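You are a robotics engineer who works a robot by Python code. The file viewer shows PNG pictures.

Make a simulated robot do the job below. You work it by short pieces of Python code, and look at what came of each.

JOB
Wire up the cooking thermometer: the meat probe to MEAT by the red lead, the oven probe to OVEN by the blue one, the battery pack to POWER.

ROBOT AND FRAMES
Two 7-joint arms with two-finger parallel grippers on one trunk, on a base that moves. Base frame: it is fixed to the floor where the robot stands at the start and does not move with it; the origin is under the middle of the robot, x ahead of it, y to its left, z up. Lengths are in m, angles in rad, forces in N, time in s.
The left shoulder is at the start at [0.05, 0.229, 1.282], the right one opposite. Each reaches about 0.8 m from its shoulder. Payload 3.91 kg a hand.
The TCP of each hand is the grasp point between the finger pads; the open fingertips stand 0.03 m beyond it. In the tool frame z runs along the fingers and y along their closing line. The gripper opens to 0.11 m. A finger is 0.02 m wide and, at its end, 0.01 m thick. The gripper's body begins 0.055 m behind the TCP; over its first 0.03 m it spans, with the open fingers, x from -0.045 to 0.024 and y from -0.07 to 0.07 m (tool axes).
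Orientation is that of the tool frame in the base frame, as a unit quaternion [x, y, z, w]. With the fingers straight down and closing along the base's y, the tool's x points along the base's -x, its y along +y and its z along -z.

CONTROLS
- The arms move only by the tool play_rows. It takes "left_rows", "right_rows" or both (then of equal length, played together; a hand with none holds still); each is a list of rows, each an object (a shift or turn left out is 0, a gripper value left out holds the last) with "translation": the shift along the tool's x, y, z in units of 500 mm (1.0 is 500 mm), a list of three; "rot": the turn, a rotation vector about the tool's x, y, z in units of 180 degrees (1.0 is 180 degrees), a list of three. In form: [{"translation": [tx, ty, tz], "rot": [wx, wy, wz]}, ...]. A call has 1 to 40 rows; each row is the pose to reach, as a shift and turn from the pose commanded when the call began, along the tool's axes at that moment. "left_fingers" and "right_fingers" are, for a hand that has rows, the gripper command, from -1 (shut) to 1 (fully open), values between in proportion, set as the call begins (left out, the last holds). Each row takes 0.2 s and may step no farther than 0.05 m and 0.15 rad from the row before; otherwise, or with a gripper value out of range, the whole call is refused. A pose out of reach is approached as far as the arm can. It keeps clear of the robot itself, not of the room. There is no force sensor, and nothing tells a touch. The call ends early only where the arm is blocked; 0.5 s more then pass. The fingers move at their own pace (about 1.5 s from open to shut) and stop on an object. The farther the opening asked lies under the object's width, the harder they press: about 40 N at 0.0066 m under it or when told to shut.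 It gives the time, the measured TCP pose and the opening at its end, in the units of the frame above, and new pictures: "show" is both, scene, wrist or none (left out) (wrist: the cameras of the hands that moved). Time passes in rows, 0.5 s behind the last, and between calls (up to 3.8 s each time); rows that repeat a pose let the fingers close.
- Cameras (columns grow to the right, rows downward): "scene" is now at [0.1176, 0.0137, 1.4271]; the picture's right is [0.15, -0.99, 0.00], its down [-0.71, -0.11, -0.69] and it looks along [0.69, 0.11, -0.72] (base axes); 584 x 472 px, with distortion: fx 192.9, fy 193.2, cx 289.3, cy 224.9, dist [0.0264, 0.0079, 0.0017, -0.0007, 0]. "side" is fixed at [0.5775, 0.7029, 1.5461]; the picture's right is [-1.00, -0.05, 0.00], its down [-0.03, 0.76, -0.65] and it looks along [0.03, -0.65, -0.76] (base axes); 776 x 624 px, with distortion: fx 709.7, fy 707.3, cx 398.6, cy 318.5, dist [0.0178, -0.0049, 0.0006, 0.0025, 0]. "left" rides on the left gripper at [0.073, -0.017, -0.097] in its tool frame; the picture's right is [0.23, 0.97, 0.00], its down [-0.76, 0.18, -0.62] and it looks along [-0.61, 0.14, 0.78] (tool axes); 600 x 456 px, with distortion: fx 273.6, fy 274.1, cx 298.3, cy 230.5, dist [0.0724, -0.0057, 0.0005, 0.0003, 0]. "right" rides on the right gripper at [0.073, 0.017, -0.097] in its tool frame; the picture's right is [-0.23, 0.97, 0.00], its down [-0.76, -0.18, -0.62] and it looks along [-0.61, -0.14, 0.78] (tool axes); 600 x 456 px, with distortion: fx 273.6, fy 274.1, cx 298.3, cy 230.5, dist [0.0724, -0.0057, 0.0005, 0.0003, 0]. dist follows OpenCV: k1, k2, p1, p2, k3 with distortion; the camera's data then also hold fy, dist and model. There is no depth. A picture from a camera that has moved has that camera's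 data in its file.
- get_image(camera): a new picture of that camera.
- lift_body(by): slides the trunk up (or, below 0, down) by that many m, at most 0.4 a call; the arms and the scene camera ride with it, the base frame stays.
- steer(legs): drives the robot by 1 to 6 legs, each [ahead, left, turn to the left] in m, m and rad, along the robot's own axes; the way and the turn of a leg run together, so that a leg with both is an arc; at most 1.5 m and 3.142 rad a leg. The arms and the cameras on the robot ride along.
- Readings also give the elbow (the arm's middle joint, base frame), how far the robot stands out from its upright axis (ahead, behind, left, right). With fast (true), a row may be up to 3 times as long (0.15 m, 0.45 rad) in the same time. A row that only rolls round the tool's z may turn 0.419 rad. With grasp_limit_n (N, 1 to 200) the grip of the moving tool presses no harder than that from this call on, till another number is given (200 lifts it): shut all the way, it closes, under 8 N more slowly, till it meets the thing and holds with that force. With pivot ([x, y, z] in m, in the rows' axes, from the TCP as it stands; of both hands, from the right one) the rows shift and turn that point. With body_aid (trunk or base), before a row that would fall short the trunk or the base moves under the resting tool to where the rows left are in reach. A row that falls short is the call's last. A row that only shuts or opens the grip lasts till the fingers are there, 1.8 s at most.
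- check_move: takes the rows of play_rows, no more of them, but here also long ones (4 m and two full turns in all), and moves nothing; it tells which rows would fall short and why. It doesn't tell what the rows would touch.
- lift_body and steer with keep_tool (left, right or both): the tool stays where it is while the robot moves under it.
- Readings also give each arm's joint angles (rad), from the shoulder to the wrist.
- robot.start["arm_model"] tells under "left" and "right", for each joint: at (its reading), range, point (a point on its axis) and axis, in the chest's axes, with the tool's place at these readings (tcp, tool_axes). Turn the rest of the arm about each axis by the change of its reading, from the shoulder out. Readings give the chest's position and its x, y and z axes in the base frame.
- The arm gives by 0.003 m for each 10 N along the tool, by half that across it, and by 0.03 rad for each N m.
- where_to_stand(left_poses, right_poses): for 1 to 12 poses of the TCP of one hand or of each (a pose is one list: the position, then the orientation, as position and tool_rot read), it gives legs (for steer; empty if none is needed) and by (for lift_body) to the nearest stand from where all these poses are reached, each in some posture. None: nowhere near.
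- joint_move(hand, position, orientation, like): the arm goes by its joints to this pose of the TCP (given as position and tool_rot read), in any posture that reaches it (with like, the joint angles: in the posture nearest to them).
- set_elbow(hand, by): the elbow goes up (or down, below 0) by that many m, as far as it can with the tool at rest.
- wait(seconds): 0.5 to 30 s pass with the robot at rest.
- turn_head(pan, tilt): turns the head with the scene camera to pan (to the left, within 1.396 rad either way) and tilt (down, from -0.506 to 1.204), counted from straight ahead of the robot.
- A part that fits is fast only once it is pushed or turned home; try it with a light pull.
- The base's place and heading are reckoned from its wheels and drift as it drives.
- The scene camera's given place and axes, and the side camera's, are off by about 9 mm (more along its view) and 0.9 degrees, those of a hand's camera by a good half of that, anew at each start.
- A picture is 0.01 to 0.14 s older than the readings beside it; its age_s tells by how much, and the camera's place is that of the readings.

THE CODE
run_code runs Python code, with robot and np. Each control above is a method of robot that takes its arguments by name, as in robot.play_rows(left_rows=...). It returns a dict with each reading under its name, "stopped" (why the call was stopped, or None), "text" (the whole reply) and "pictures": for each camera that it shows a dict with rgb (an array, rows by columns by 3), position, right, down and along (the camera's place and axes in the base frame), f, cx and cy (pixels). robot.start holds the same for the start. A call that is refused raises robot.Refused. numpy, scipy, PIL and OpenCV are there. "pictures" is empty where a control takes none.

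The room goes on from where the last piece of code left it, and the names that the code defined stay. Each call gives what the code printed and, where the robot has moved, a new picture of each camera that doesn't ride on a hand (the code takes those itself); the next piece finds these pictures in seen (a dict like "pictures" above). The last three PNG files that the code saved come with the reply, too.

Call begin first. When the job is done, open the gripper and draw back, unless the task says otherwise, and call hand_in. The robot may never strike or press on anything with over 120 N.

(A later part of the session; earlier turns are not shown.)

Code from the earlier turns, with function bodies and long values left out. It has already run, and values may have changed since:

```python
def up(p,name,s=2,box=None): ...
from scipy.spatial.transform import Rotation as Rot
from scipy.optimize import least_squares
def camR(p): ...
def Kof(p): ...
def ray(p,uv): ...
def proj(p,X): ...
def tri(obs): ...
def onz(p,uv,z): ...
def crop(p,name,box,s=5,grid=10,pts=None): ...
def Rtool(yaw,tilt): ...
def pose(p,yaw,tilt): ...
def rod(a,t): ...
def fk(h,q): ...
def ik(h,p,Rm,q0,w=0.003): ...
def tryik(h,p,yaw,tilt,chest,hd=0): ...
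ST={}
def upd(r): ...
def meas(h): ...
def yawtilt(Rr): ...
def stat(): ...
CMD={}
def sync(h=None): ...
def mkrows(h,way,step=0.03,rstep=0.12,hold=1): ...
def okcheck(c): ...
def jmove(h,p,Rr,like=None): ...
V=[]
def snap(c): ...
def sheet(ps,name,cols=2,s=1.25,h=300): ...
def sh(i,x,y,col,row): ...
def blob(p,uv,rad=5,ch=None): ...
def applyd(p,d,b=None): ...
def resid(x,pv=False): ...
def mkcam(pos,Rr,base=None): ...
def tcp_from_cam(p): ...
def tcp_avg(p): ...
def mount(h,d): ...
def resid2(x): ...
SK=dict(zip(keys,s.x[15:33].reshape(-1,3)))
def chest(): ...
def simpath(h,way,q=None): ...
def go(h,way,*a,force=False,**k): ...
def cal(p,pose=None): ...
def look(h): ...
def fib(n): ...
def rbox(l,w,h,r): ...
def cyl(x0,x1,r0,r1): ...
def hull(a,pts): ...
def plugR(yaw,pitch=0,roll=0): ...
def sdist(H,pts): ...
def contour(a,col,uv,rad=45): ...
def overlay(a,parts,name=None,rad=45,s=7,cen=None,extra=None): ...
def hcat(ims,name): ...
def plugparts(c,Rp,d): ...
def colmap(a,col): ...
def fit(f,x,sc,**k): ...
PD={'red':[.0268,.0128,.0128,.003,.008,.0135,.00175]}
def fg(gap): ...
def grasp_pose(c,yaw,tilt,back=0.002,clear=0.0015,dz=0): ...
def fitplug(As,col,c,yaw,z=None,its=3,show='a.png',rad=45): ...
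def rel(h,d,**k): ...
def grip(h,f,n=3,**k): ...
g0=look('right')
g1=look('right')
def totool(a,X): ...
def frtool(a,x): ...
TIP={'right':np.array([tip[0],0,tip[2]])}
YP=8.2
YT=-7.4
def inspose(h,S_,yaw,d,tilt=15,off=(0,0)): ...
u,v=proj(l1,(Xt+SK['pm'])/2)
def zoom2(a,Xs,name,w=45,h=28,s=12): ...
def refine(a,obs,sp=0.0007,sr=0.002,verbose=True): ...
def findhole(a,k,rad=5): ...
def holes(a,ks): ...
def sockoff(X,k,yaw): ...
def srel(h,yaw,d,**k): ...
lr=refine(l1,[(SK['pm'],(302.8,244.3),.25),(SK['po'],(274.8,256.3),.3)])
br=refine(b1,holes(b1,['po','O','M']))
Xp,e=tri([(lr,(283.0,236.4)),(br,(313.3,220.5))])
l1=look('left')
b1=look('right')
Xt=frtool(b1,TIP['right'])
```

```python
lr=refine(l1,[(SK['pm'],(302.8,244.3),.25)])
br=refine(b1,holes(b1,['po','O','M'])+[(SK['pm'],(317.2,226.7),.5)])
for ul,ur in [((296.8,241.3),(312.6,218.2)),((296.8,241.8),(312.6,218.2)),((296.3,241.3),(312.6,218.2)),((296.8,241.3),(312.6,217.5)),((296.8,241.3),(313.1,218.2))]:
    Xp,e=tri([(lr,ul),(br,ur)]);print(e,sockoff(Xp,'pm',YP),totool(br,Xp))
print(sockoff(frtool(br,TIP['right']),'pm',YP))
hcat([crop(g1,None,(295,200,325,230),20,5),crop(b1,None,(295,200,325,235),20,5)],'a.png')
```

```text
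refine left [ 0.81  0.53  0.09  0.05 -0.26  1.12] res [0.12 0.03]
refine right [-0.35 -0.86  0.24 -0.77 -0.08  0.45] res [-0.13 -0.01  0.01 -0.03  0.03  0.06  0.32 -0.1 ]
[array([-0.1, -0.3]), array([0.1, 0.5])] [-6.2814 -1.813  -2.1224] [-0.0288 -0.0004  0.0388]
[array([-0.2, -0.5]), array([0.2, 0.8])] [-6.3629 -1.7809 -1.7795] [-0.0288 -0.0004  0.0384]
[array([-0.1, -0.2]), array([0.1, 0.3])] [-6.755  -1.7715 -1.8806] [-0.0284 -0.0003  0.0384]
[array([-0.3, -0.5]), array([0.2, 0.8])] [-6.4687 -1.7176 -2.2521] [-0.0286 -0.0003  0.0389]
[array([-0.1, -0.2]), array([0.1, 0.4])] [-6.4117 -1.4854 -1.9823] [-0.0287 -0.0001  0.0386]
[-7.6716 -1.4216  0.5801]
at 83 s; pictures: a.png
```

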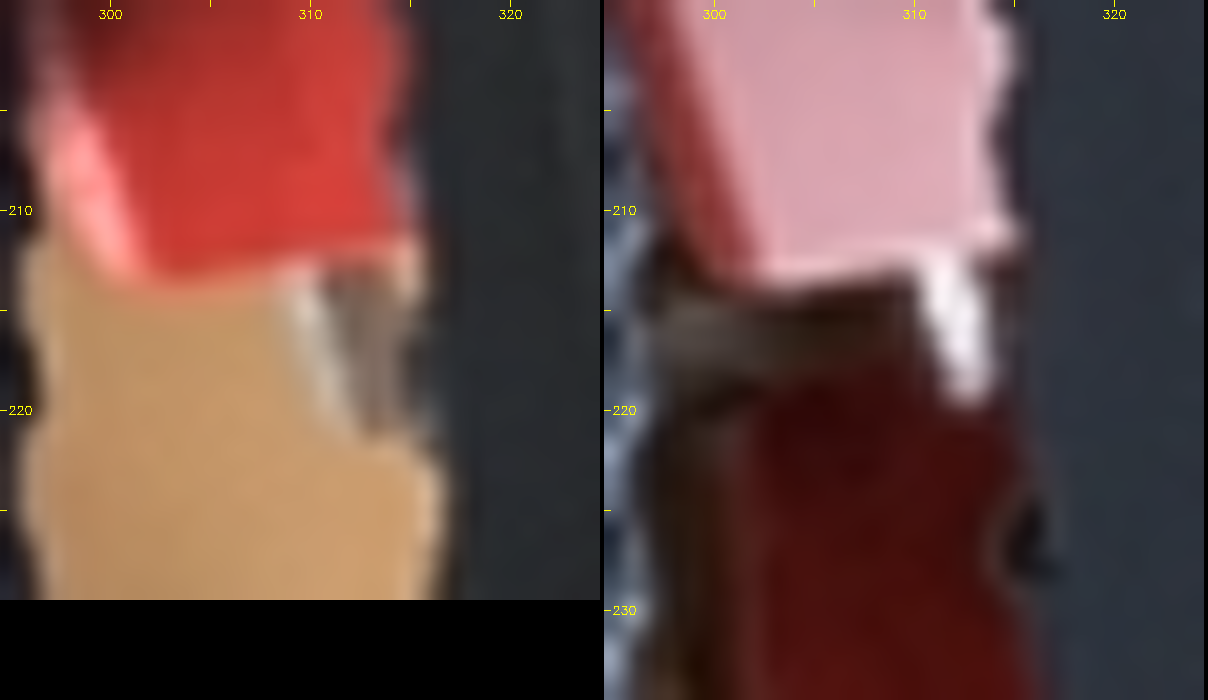

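```python
l0=refine(cal(V[-4]),[(SK['pm'],(302.8,244.3),.25)]);b0=cal(V[-3]);b0=refine(b0,holes(b0,['po','O','M']))
print(yawtilt(b0['T'][1]),yawtilt(g0['T'][1]),g0['T'][0])
Rin=Rtool(0,15).inv()
def inhand(a,x,col='red'):
    tp,tR=a['T'];return plugparts(tp+tR.apply(x[:3]),tR*Rin*plugR(x[4],x[3]),PD[col])
x0=np.r_[TIP['right']-Rin.apply([0.0134+0.0135,0,0]),0,0];print(x0)
hcat([overlay(l0,inhand(b0,x0),rad=40,s=10),overlay(g1,inhand(g1,x0),rad=40,s=8)],'a.png')
crop(l0,'b.png',(220,205,290,250),16,5)
```

```text
refine left [ 0.81  0.51  0.14 -0.   -0.3   1.1 ] res [0.11 0.03]
refine right [-0.51 -1.    0.14 -1.47 -0.43 -0.41] res [-0.05 -0.08 -0.01  0.05  0.01  0.04]
[ 8.23 14.92 -0.26] [105.19  15.09   0.1 ] [0.5505 0.2595 0.8353]
[-0.0022  0.      0.0289  0.      0.    ]
at 83 s; pictures: a.png, b.png
```

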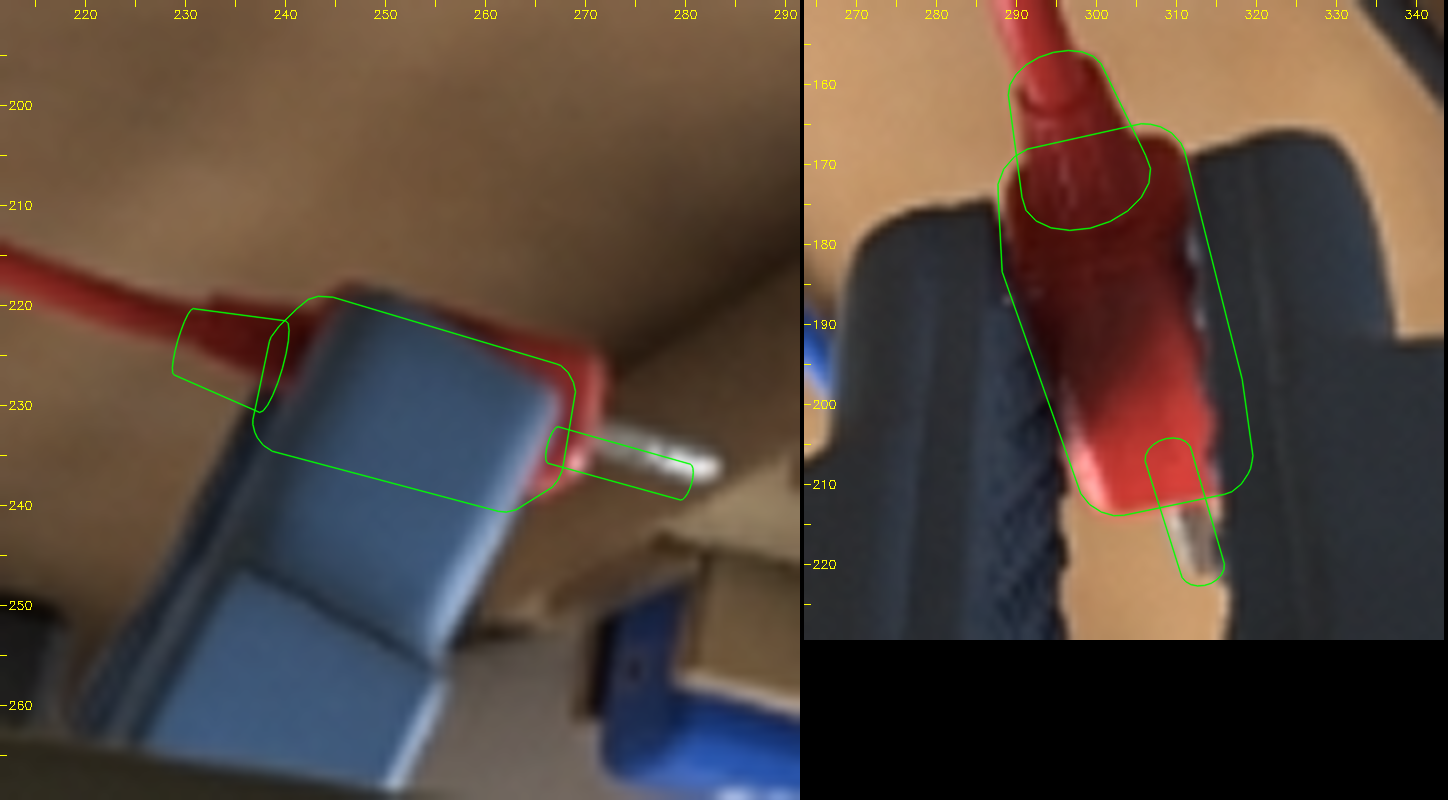

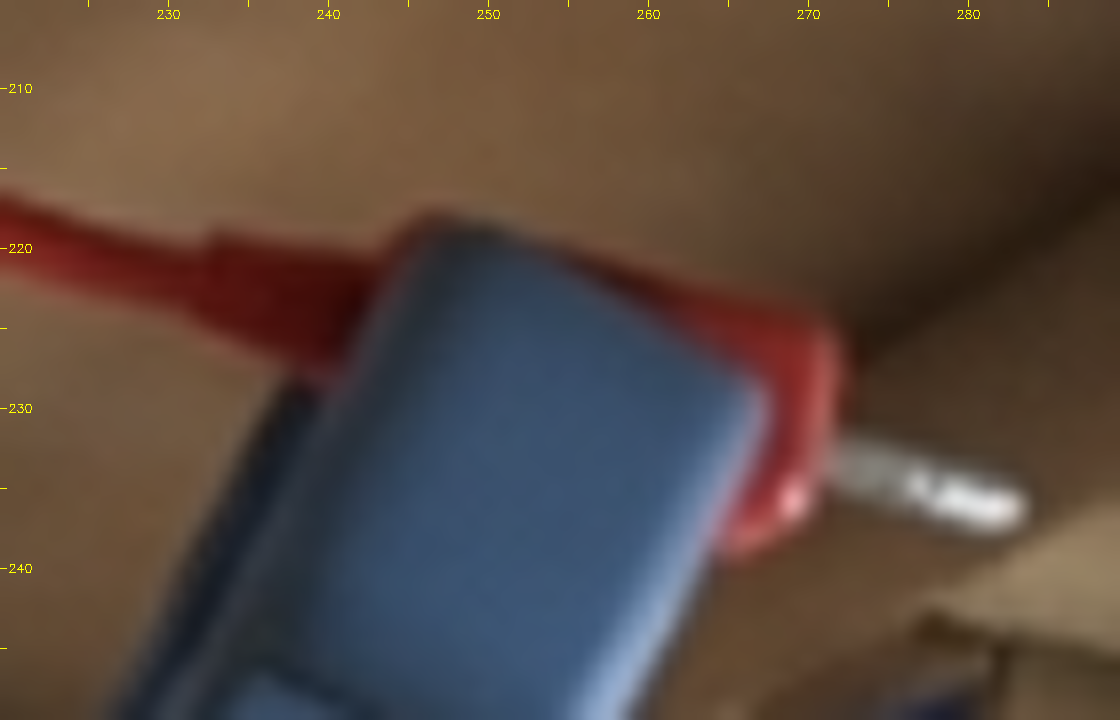

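```python
print(proj(l0,[frtool(b0,[sx*0.01,0.014,0.0295]) for sx in(1,-1)]))
TIP['right']=np.array([-0.0302,0,0.0388])
srel('right',YP,[2,1.7,2.0])
def both(k,h='right',w=22,s=16,name='a.png'):
    global l1,b1
    l1=look('left');b1=look('right');Xt=frtool(b1 if h=='right' else l1,TIP[h])
    ims=[]
    for a in(l1,b1):
        u,v=proj(a,SK[k]);ims.append(crop(a,None,(u-w,v-w,u+w,v+w),s,5))
    hcat(ims,name);print('pred tip',sockoff(Xt,k,YAW[k]),'hole px',proj(l1,SK[k]),proj(b1,SK[k]))
YAW={'pm':YP,'po':YP,'M':YT,'O':YT,'P':YT,'B':8.2}
both('pm')
```

```text
[[246.3138 218.2661]
 [266.3903 229.9792]]
pred tip [-2.2645  1.0438  0.4898] hole px [304.0927 244.6337] [312.7162 222.1232]
at 84 s; pictures: scene, side, a.png
```

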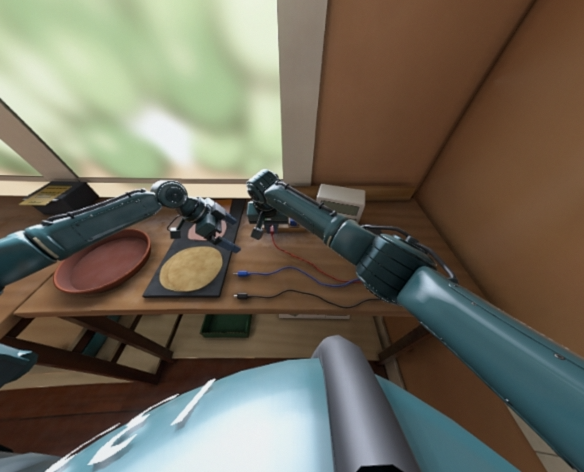

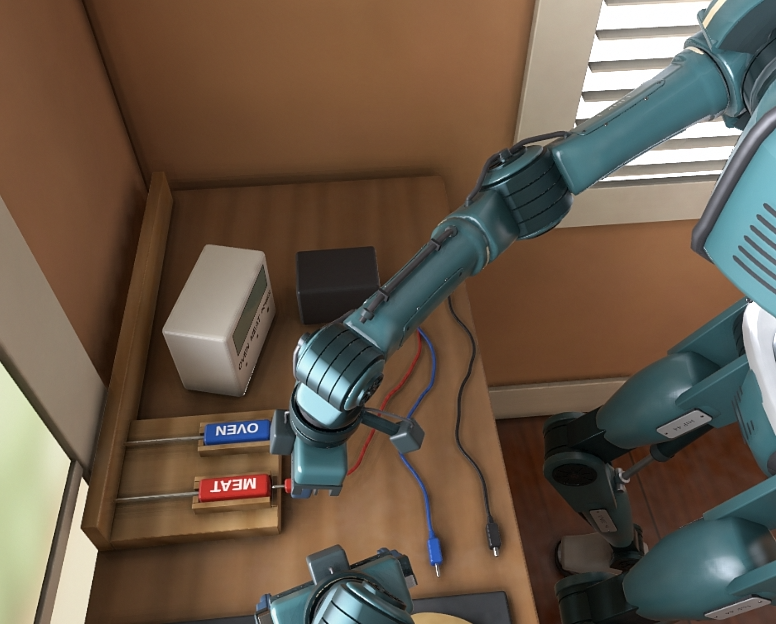

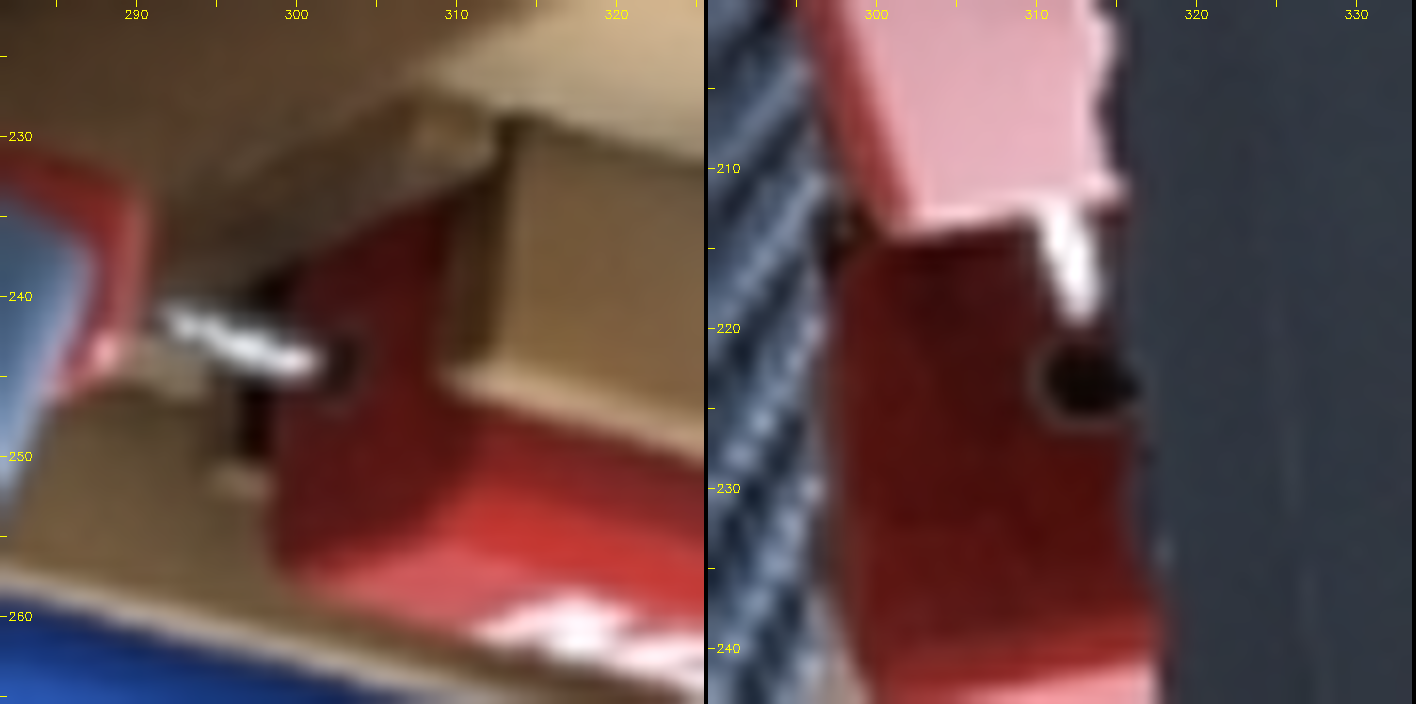

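```python
srel('right',YP,[7,0,-0.1],step=0.002);both('pm');print((b1['T'][0]-CMD['right'][0])*1000)
```

```text
pred tip [3.8551 0.3285 0.0002] hole px [304.1893 244.568 ] [312.097  216.6163]
[ 0.3987 -1.2276  0.6051]
at 85 s; pictures: scene, side, a.png
```

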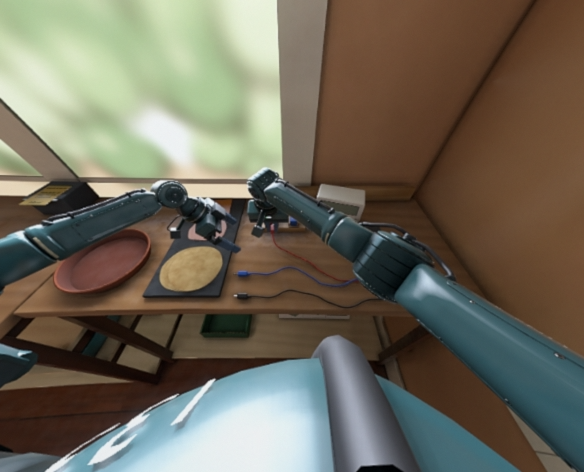

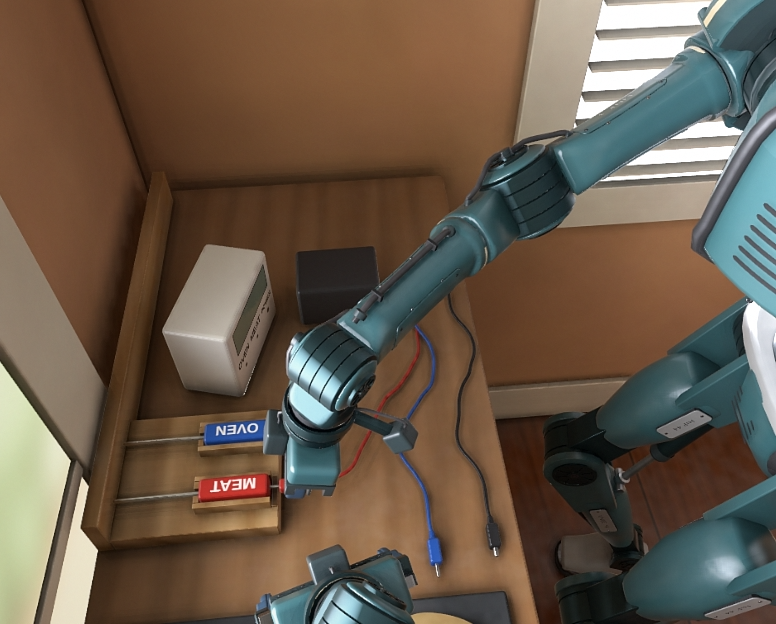

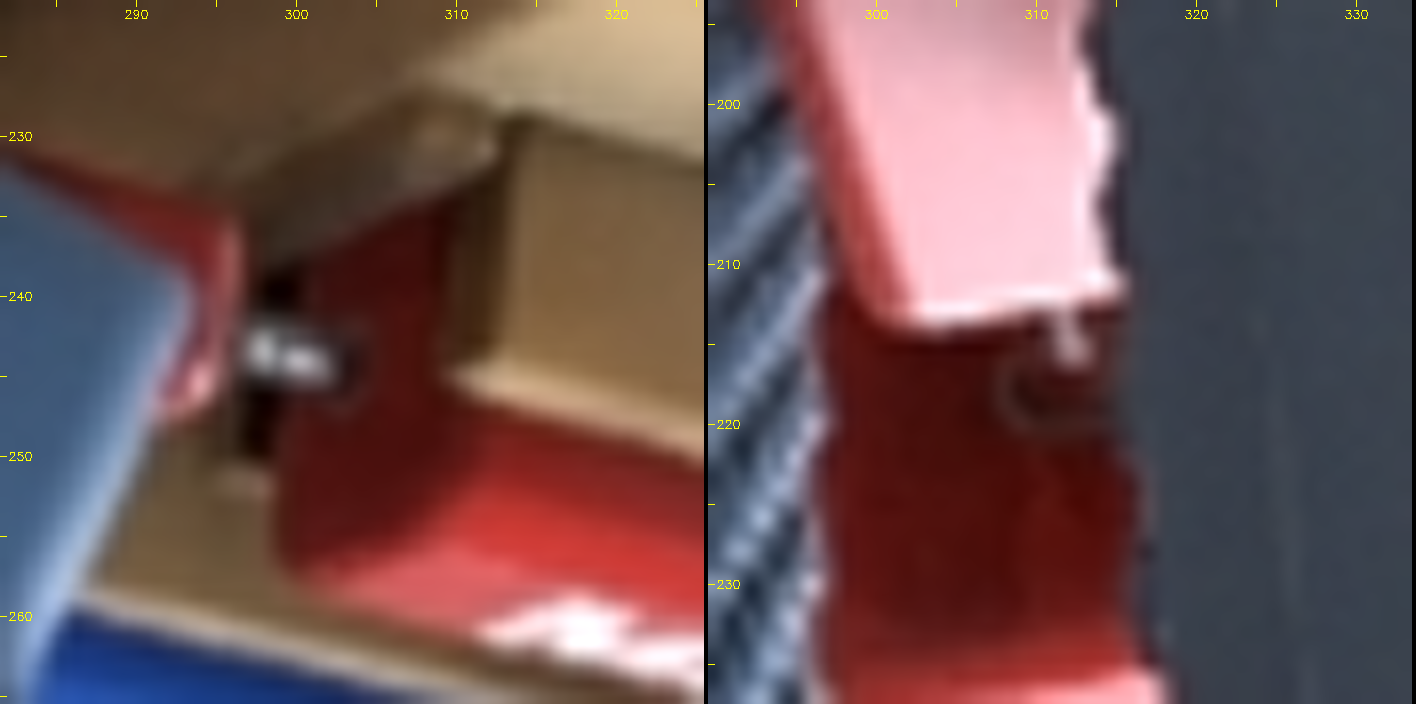

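```python
srel('right',YP,[9,0,0],step=0.002);both('pm');print((b1['T'][0]-CMD['right'][0])*1000,yawtilt(b1['T'][1]))
```

```text
pred tip [10.3807  0.6515 -0.3747] hole px [304.2025 244.1539] [309.5307 210.5027]
[-2.0304 -1.0821  0.3478] [ 7.92 14.6  -0.14]
at 87 s; pictures: scene, side, a.png
```

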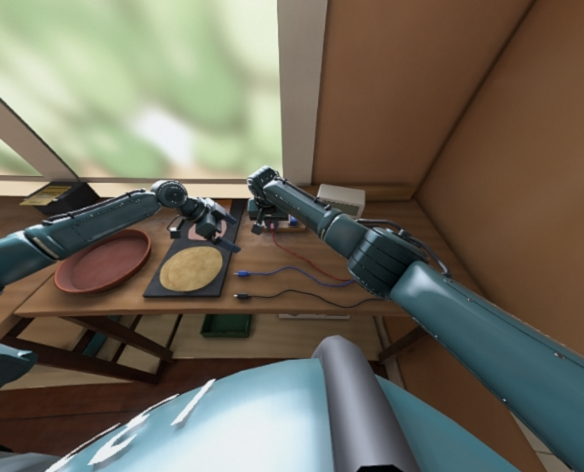

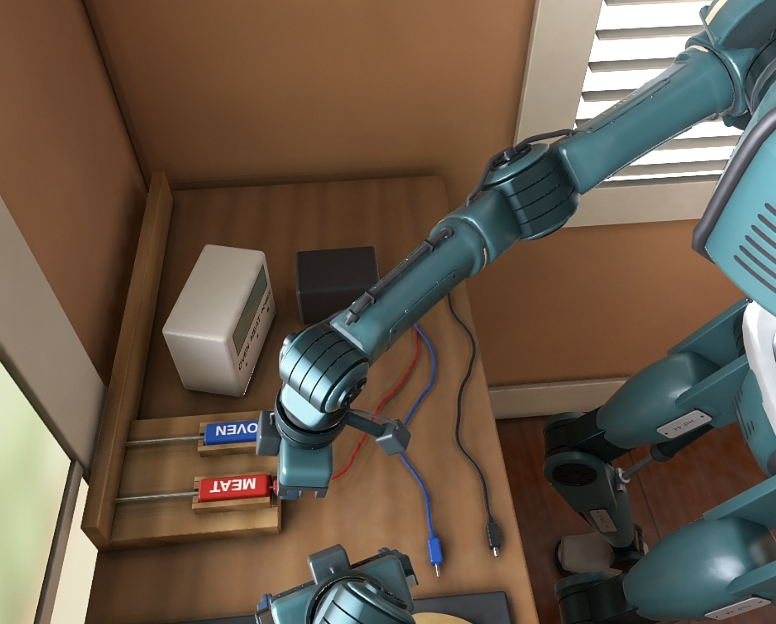

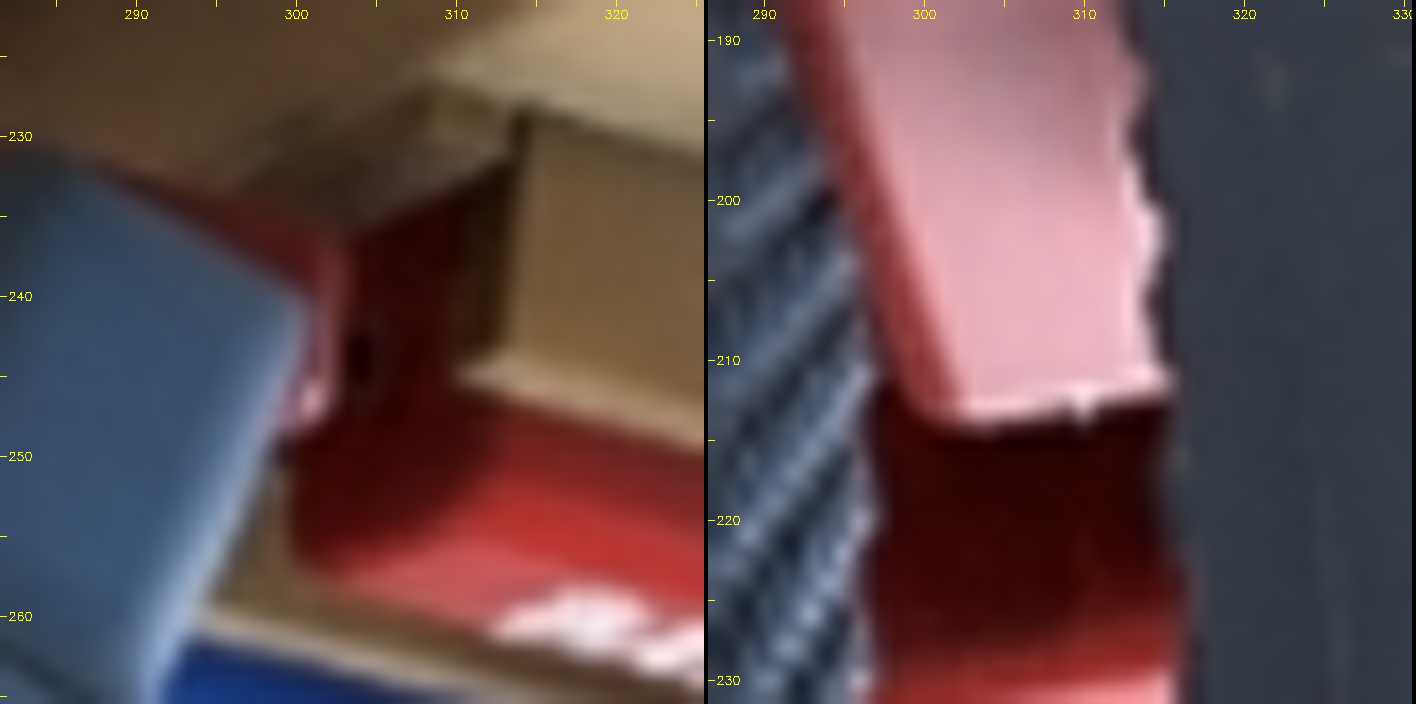

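```python
ims=[]
for i in range(2):
    srel('right',YP,[3,0,0],step=0.0015);both('pm',name=f'{"ab"[i]}.png');print((b1['T'][0]-CMD['right'][0])*1000,yawtilt(b1['T'][1]),ST['chest position'])
crop(snap('side'),'c.png',(180,440,340,520),7)
```

```text
pred tip [12.0777  1.3129 -0.1426] hole px [303.9739 244.1463] [307.8575 208.5981]
[-3.3439 -0.5845  0.6759] [ 7.9  14.46 -0.15] [0.1642, 0.2026, 1.1722]
pred tip [14.587   0.7243 -0.2768] hole px [304.2424 244.0491] [307.9651 205.7766]
[-3.6328 -1.226   0.6878] [ 7.89 14.24 -0.14] [0.1638, 0.2024, 1.1722]
at 89 s; pictures: scene, side, a.png, b.png, c.png
```

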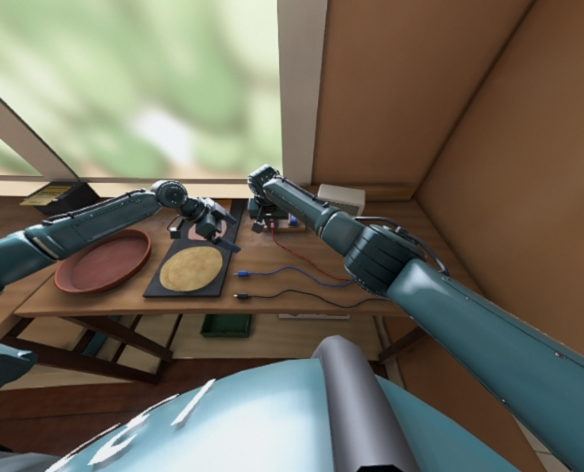

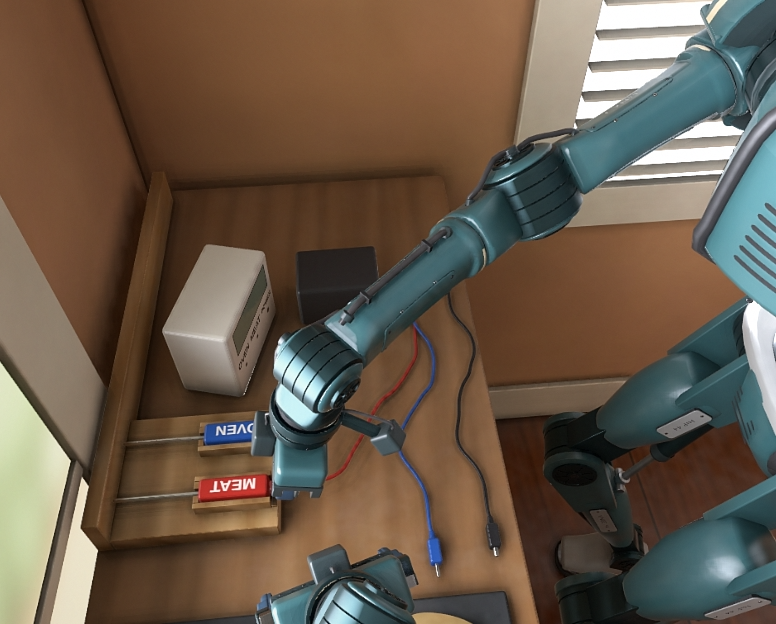

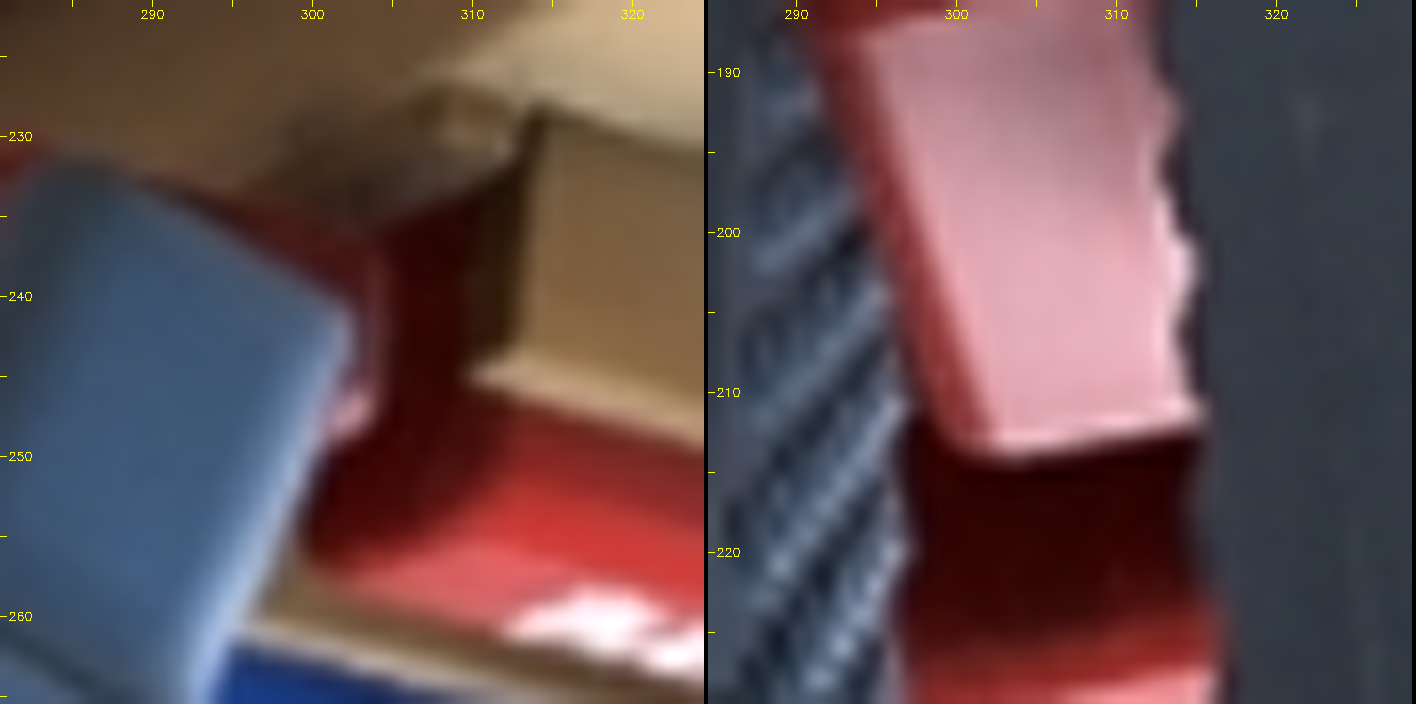

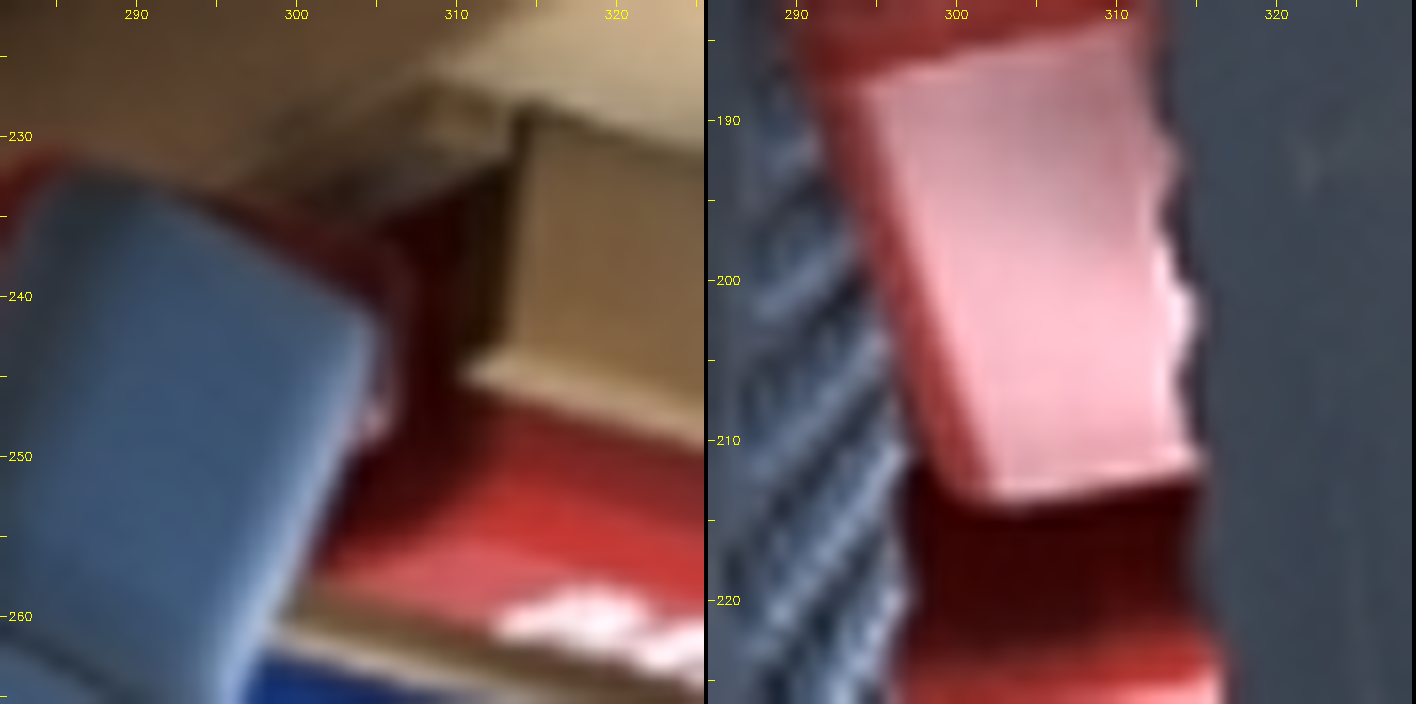

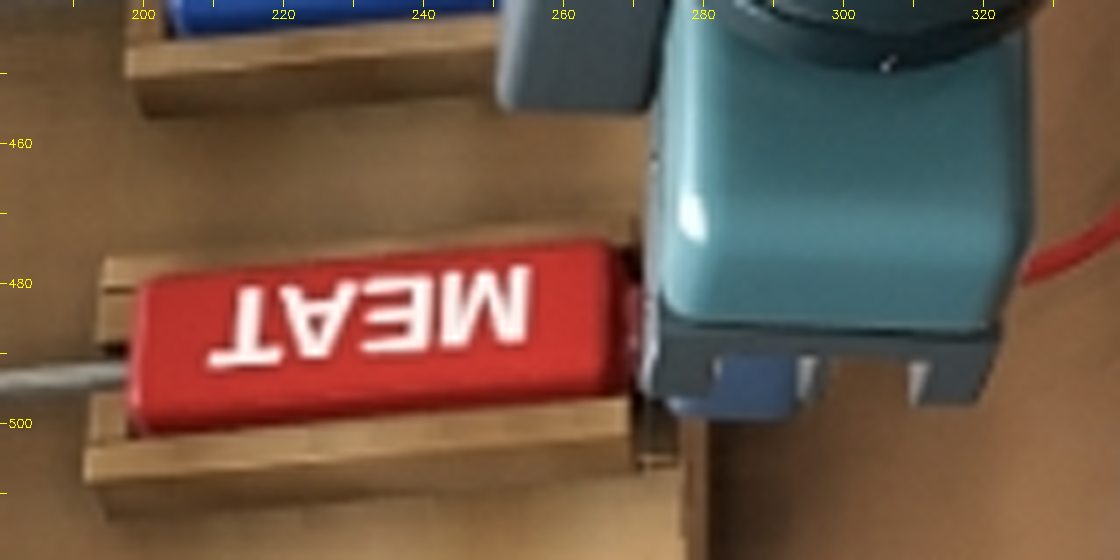

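```python
prev=(l1,b1)
srel('right',YP,[2.5,0,0],step=0.00125);both('pm');print((b1['T'][0]-CMD['right'][0])*1000,yawtilt(b1['T'][1]),ST['chest position'])
hcat([crop(a,None,(285,195,330,250),12,5) for a in(prev[1],b1)],'b.png')
```

```text
pred tip [14.1598  1.8067  0.226 ] hole px [304.5622 243.6313] [306.2999 205.8838]
[-6.516  -0.5335  1.411 ] [ 7.96 13.92 -0.25] [0.1625, 0.201, 1.1716]
at 90 s; pictures: scene, side, a.png, b.png
```

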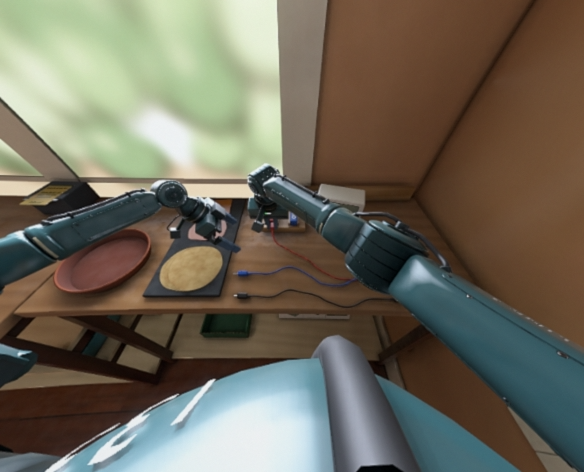

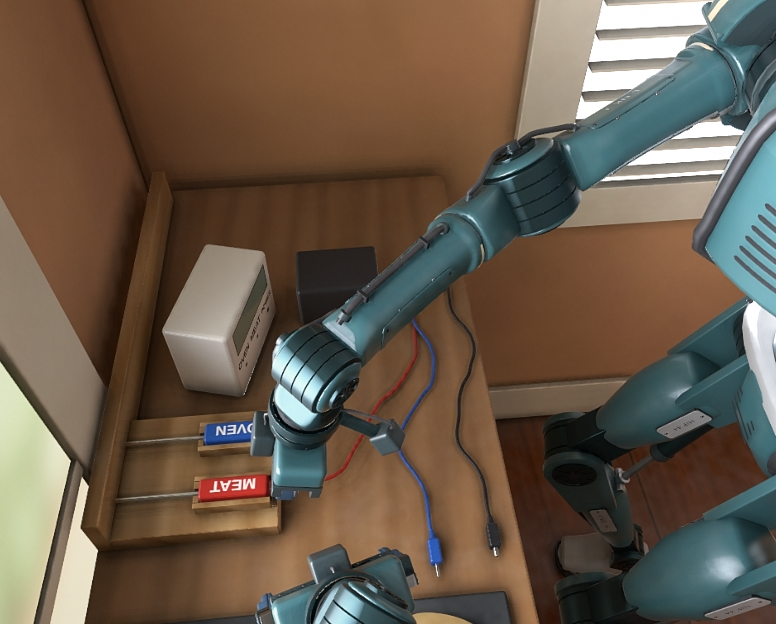

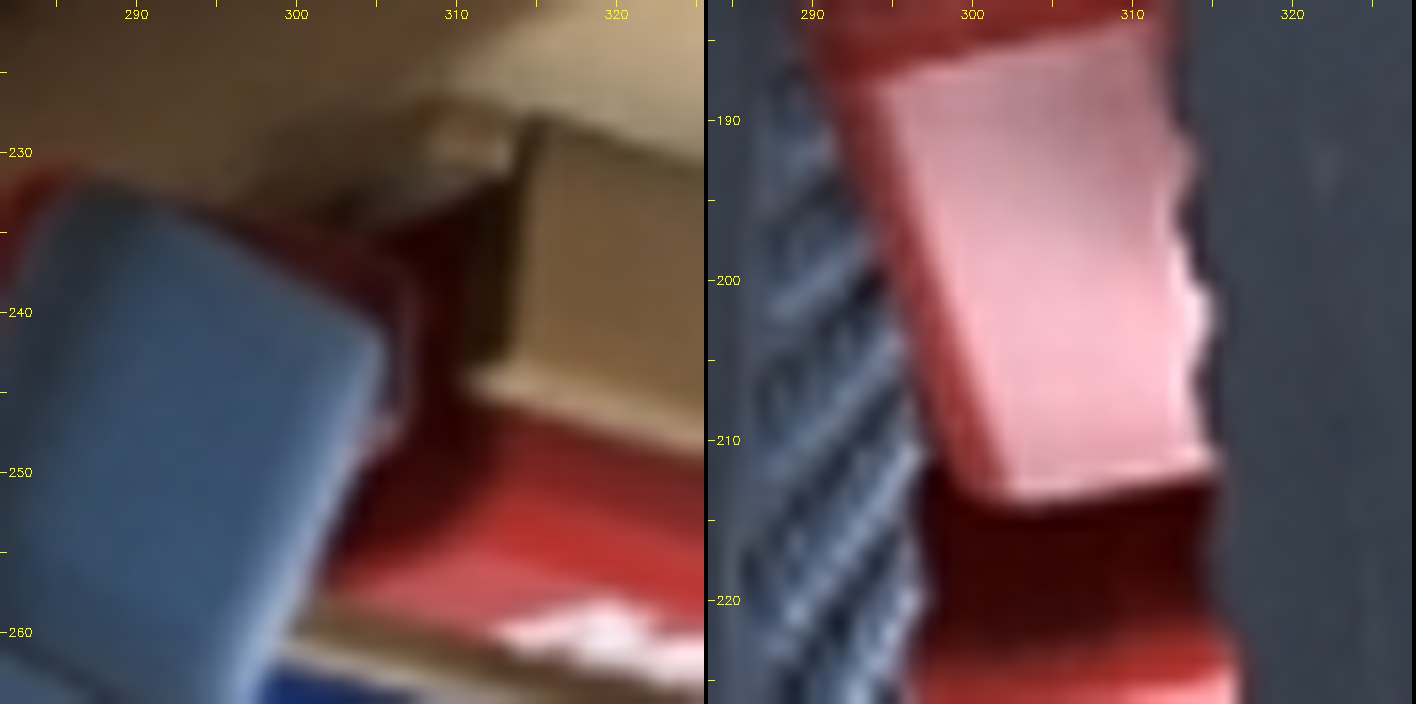

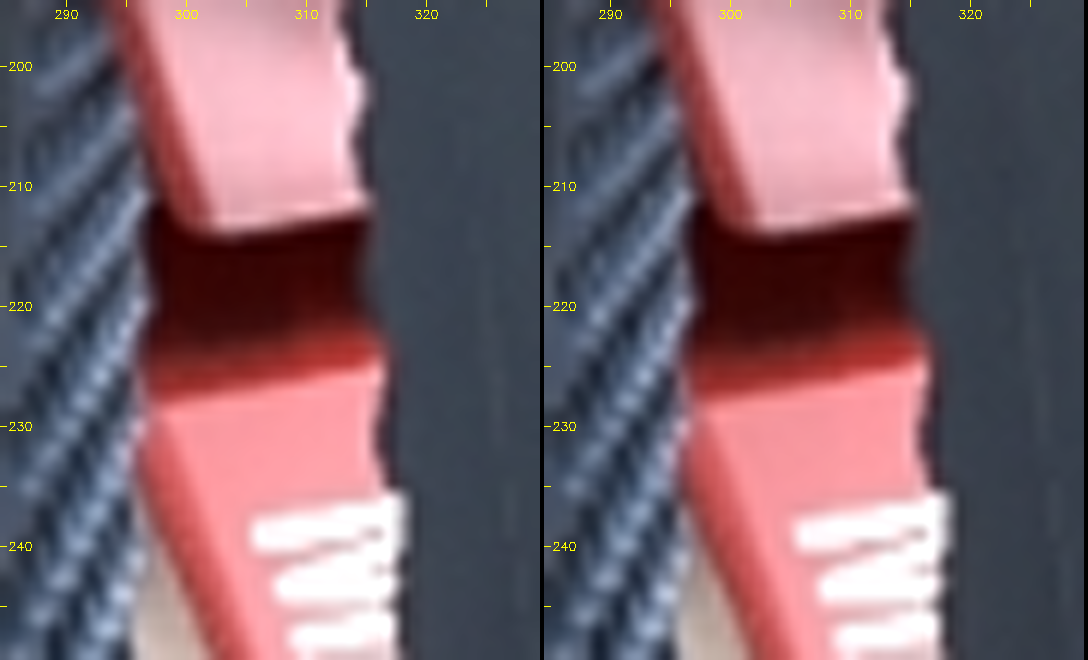

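```python
prev=(l1,b1)
srel('right',YP,[-7.3,0,0],step=0.002);both('pm');print((b1['T'][0]-CMD['right'][0])*1000,yawtilt(b1['T'][1]),ST['chest position'])
hcat([crop(a,None,(285,195,330,250),12,5) for a in(prev[1],b1)],'b.png')
```

```text
pred tip [14.0939  0.3151  0.6211] hole px [303.8111 244.2233] [308.7579 205.309 ]
[ 0.2812 -1.1954  1.0272] [ 8.02 15.06 -0.07] [0.164, 0.2018, 1.1719]
at 91 s; pictures: scene, side, a.png, b.png
```

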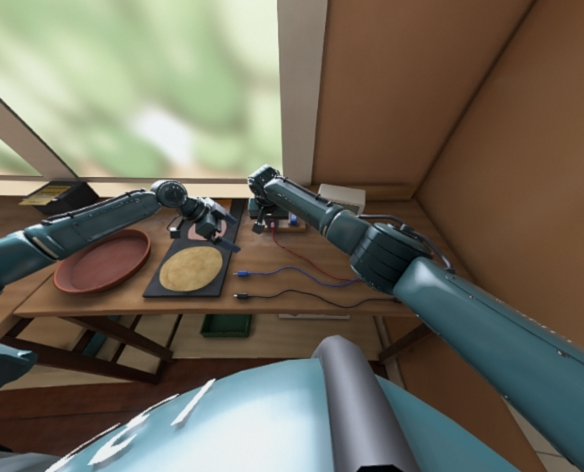

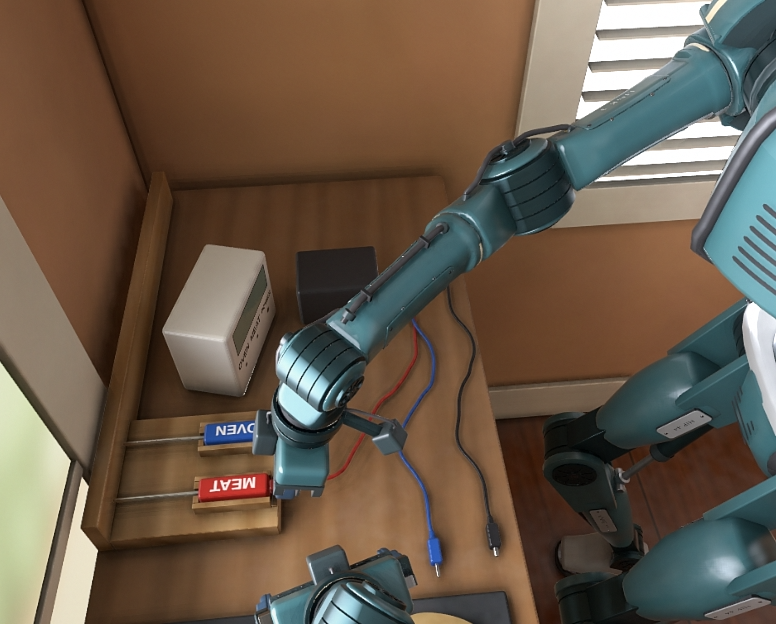

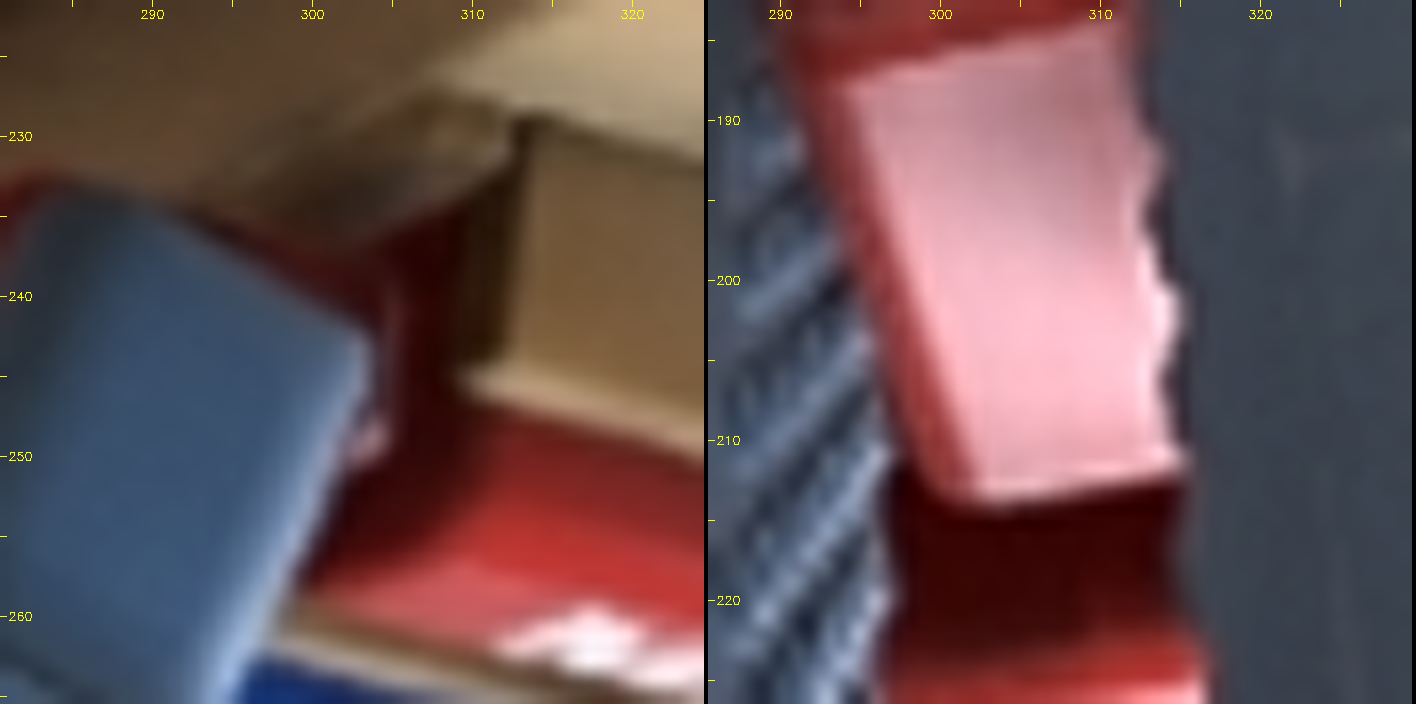

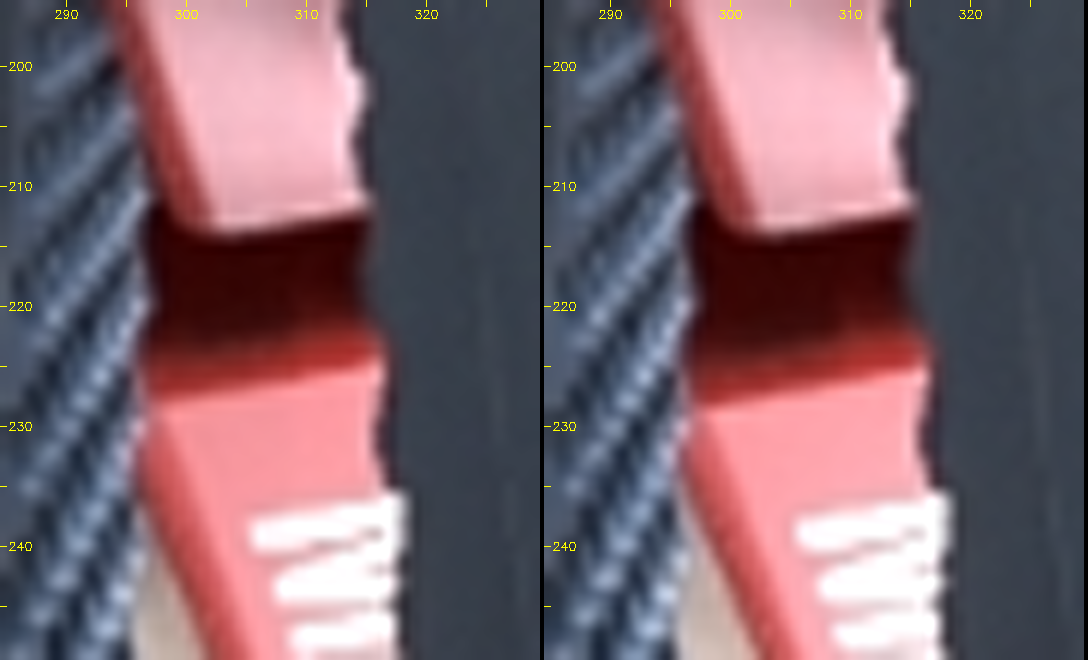

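```python
prev=(l1,b1)
srel('right',YP,[-1.5,0,0],step=0.002);b2=look('right')
srel('right',YP,[2.0,0,-0.5],step=0.002)
grip('right',fg(0.026),4)
p,Rr=CMD['right'];go('right',(p+plugR(YP).apply([-0.01,0,0.04]),Rr),step=0.01,hold=2)
l2=look('left');s2_=snap('side')
hcat([crop(a,None,(285,195,330,250),10,5) for a in(prev[1],b2)]+[crop(l2,None,(260,215,340,270),10,5)],'a.png')
crop(s2_,'b.png',(180,440,340,520),7)
```

```text
at 96 s; pictures: scene, side, a.png, b.png
```

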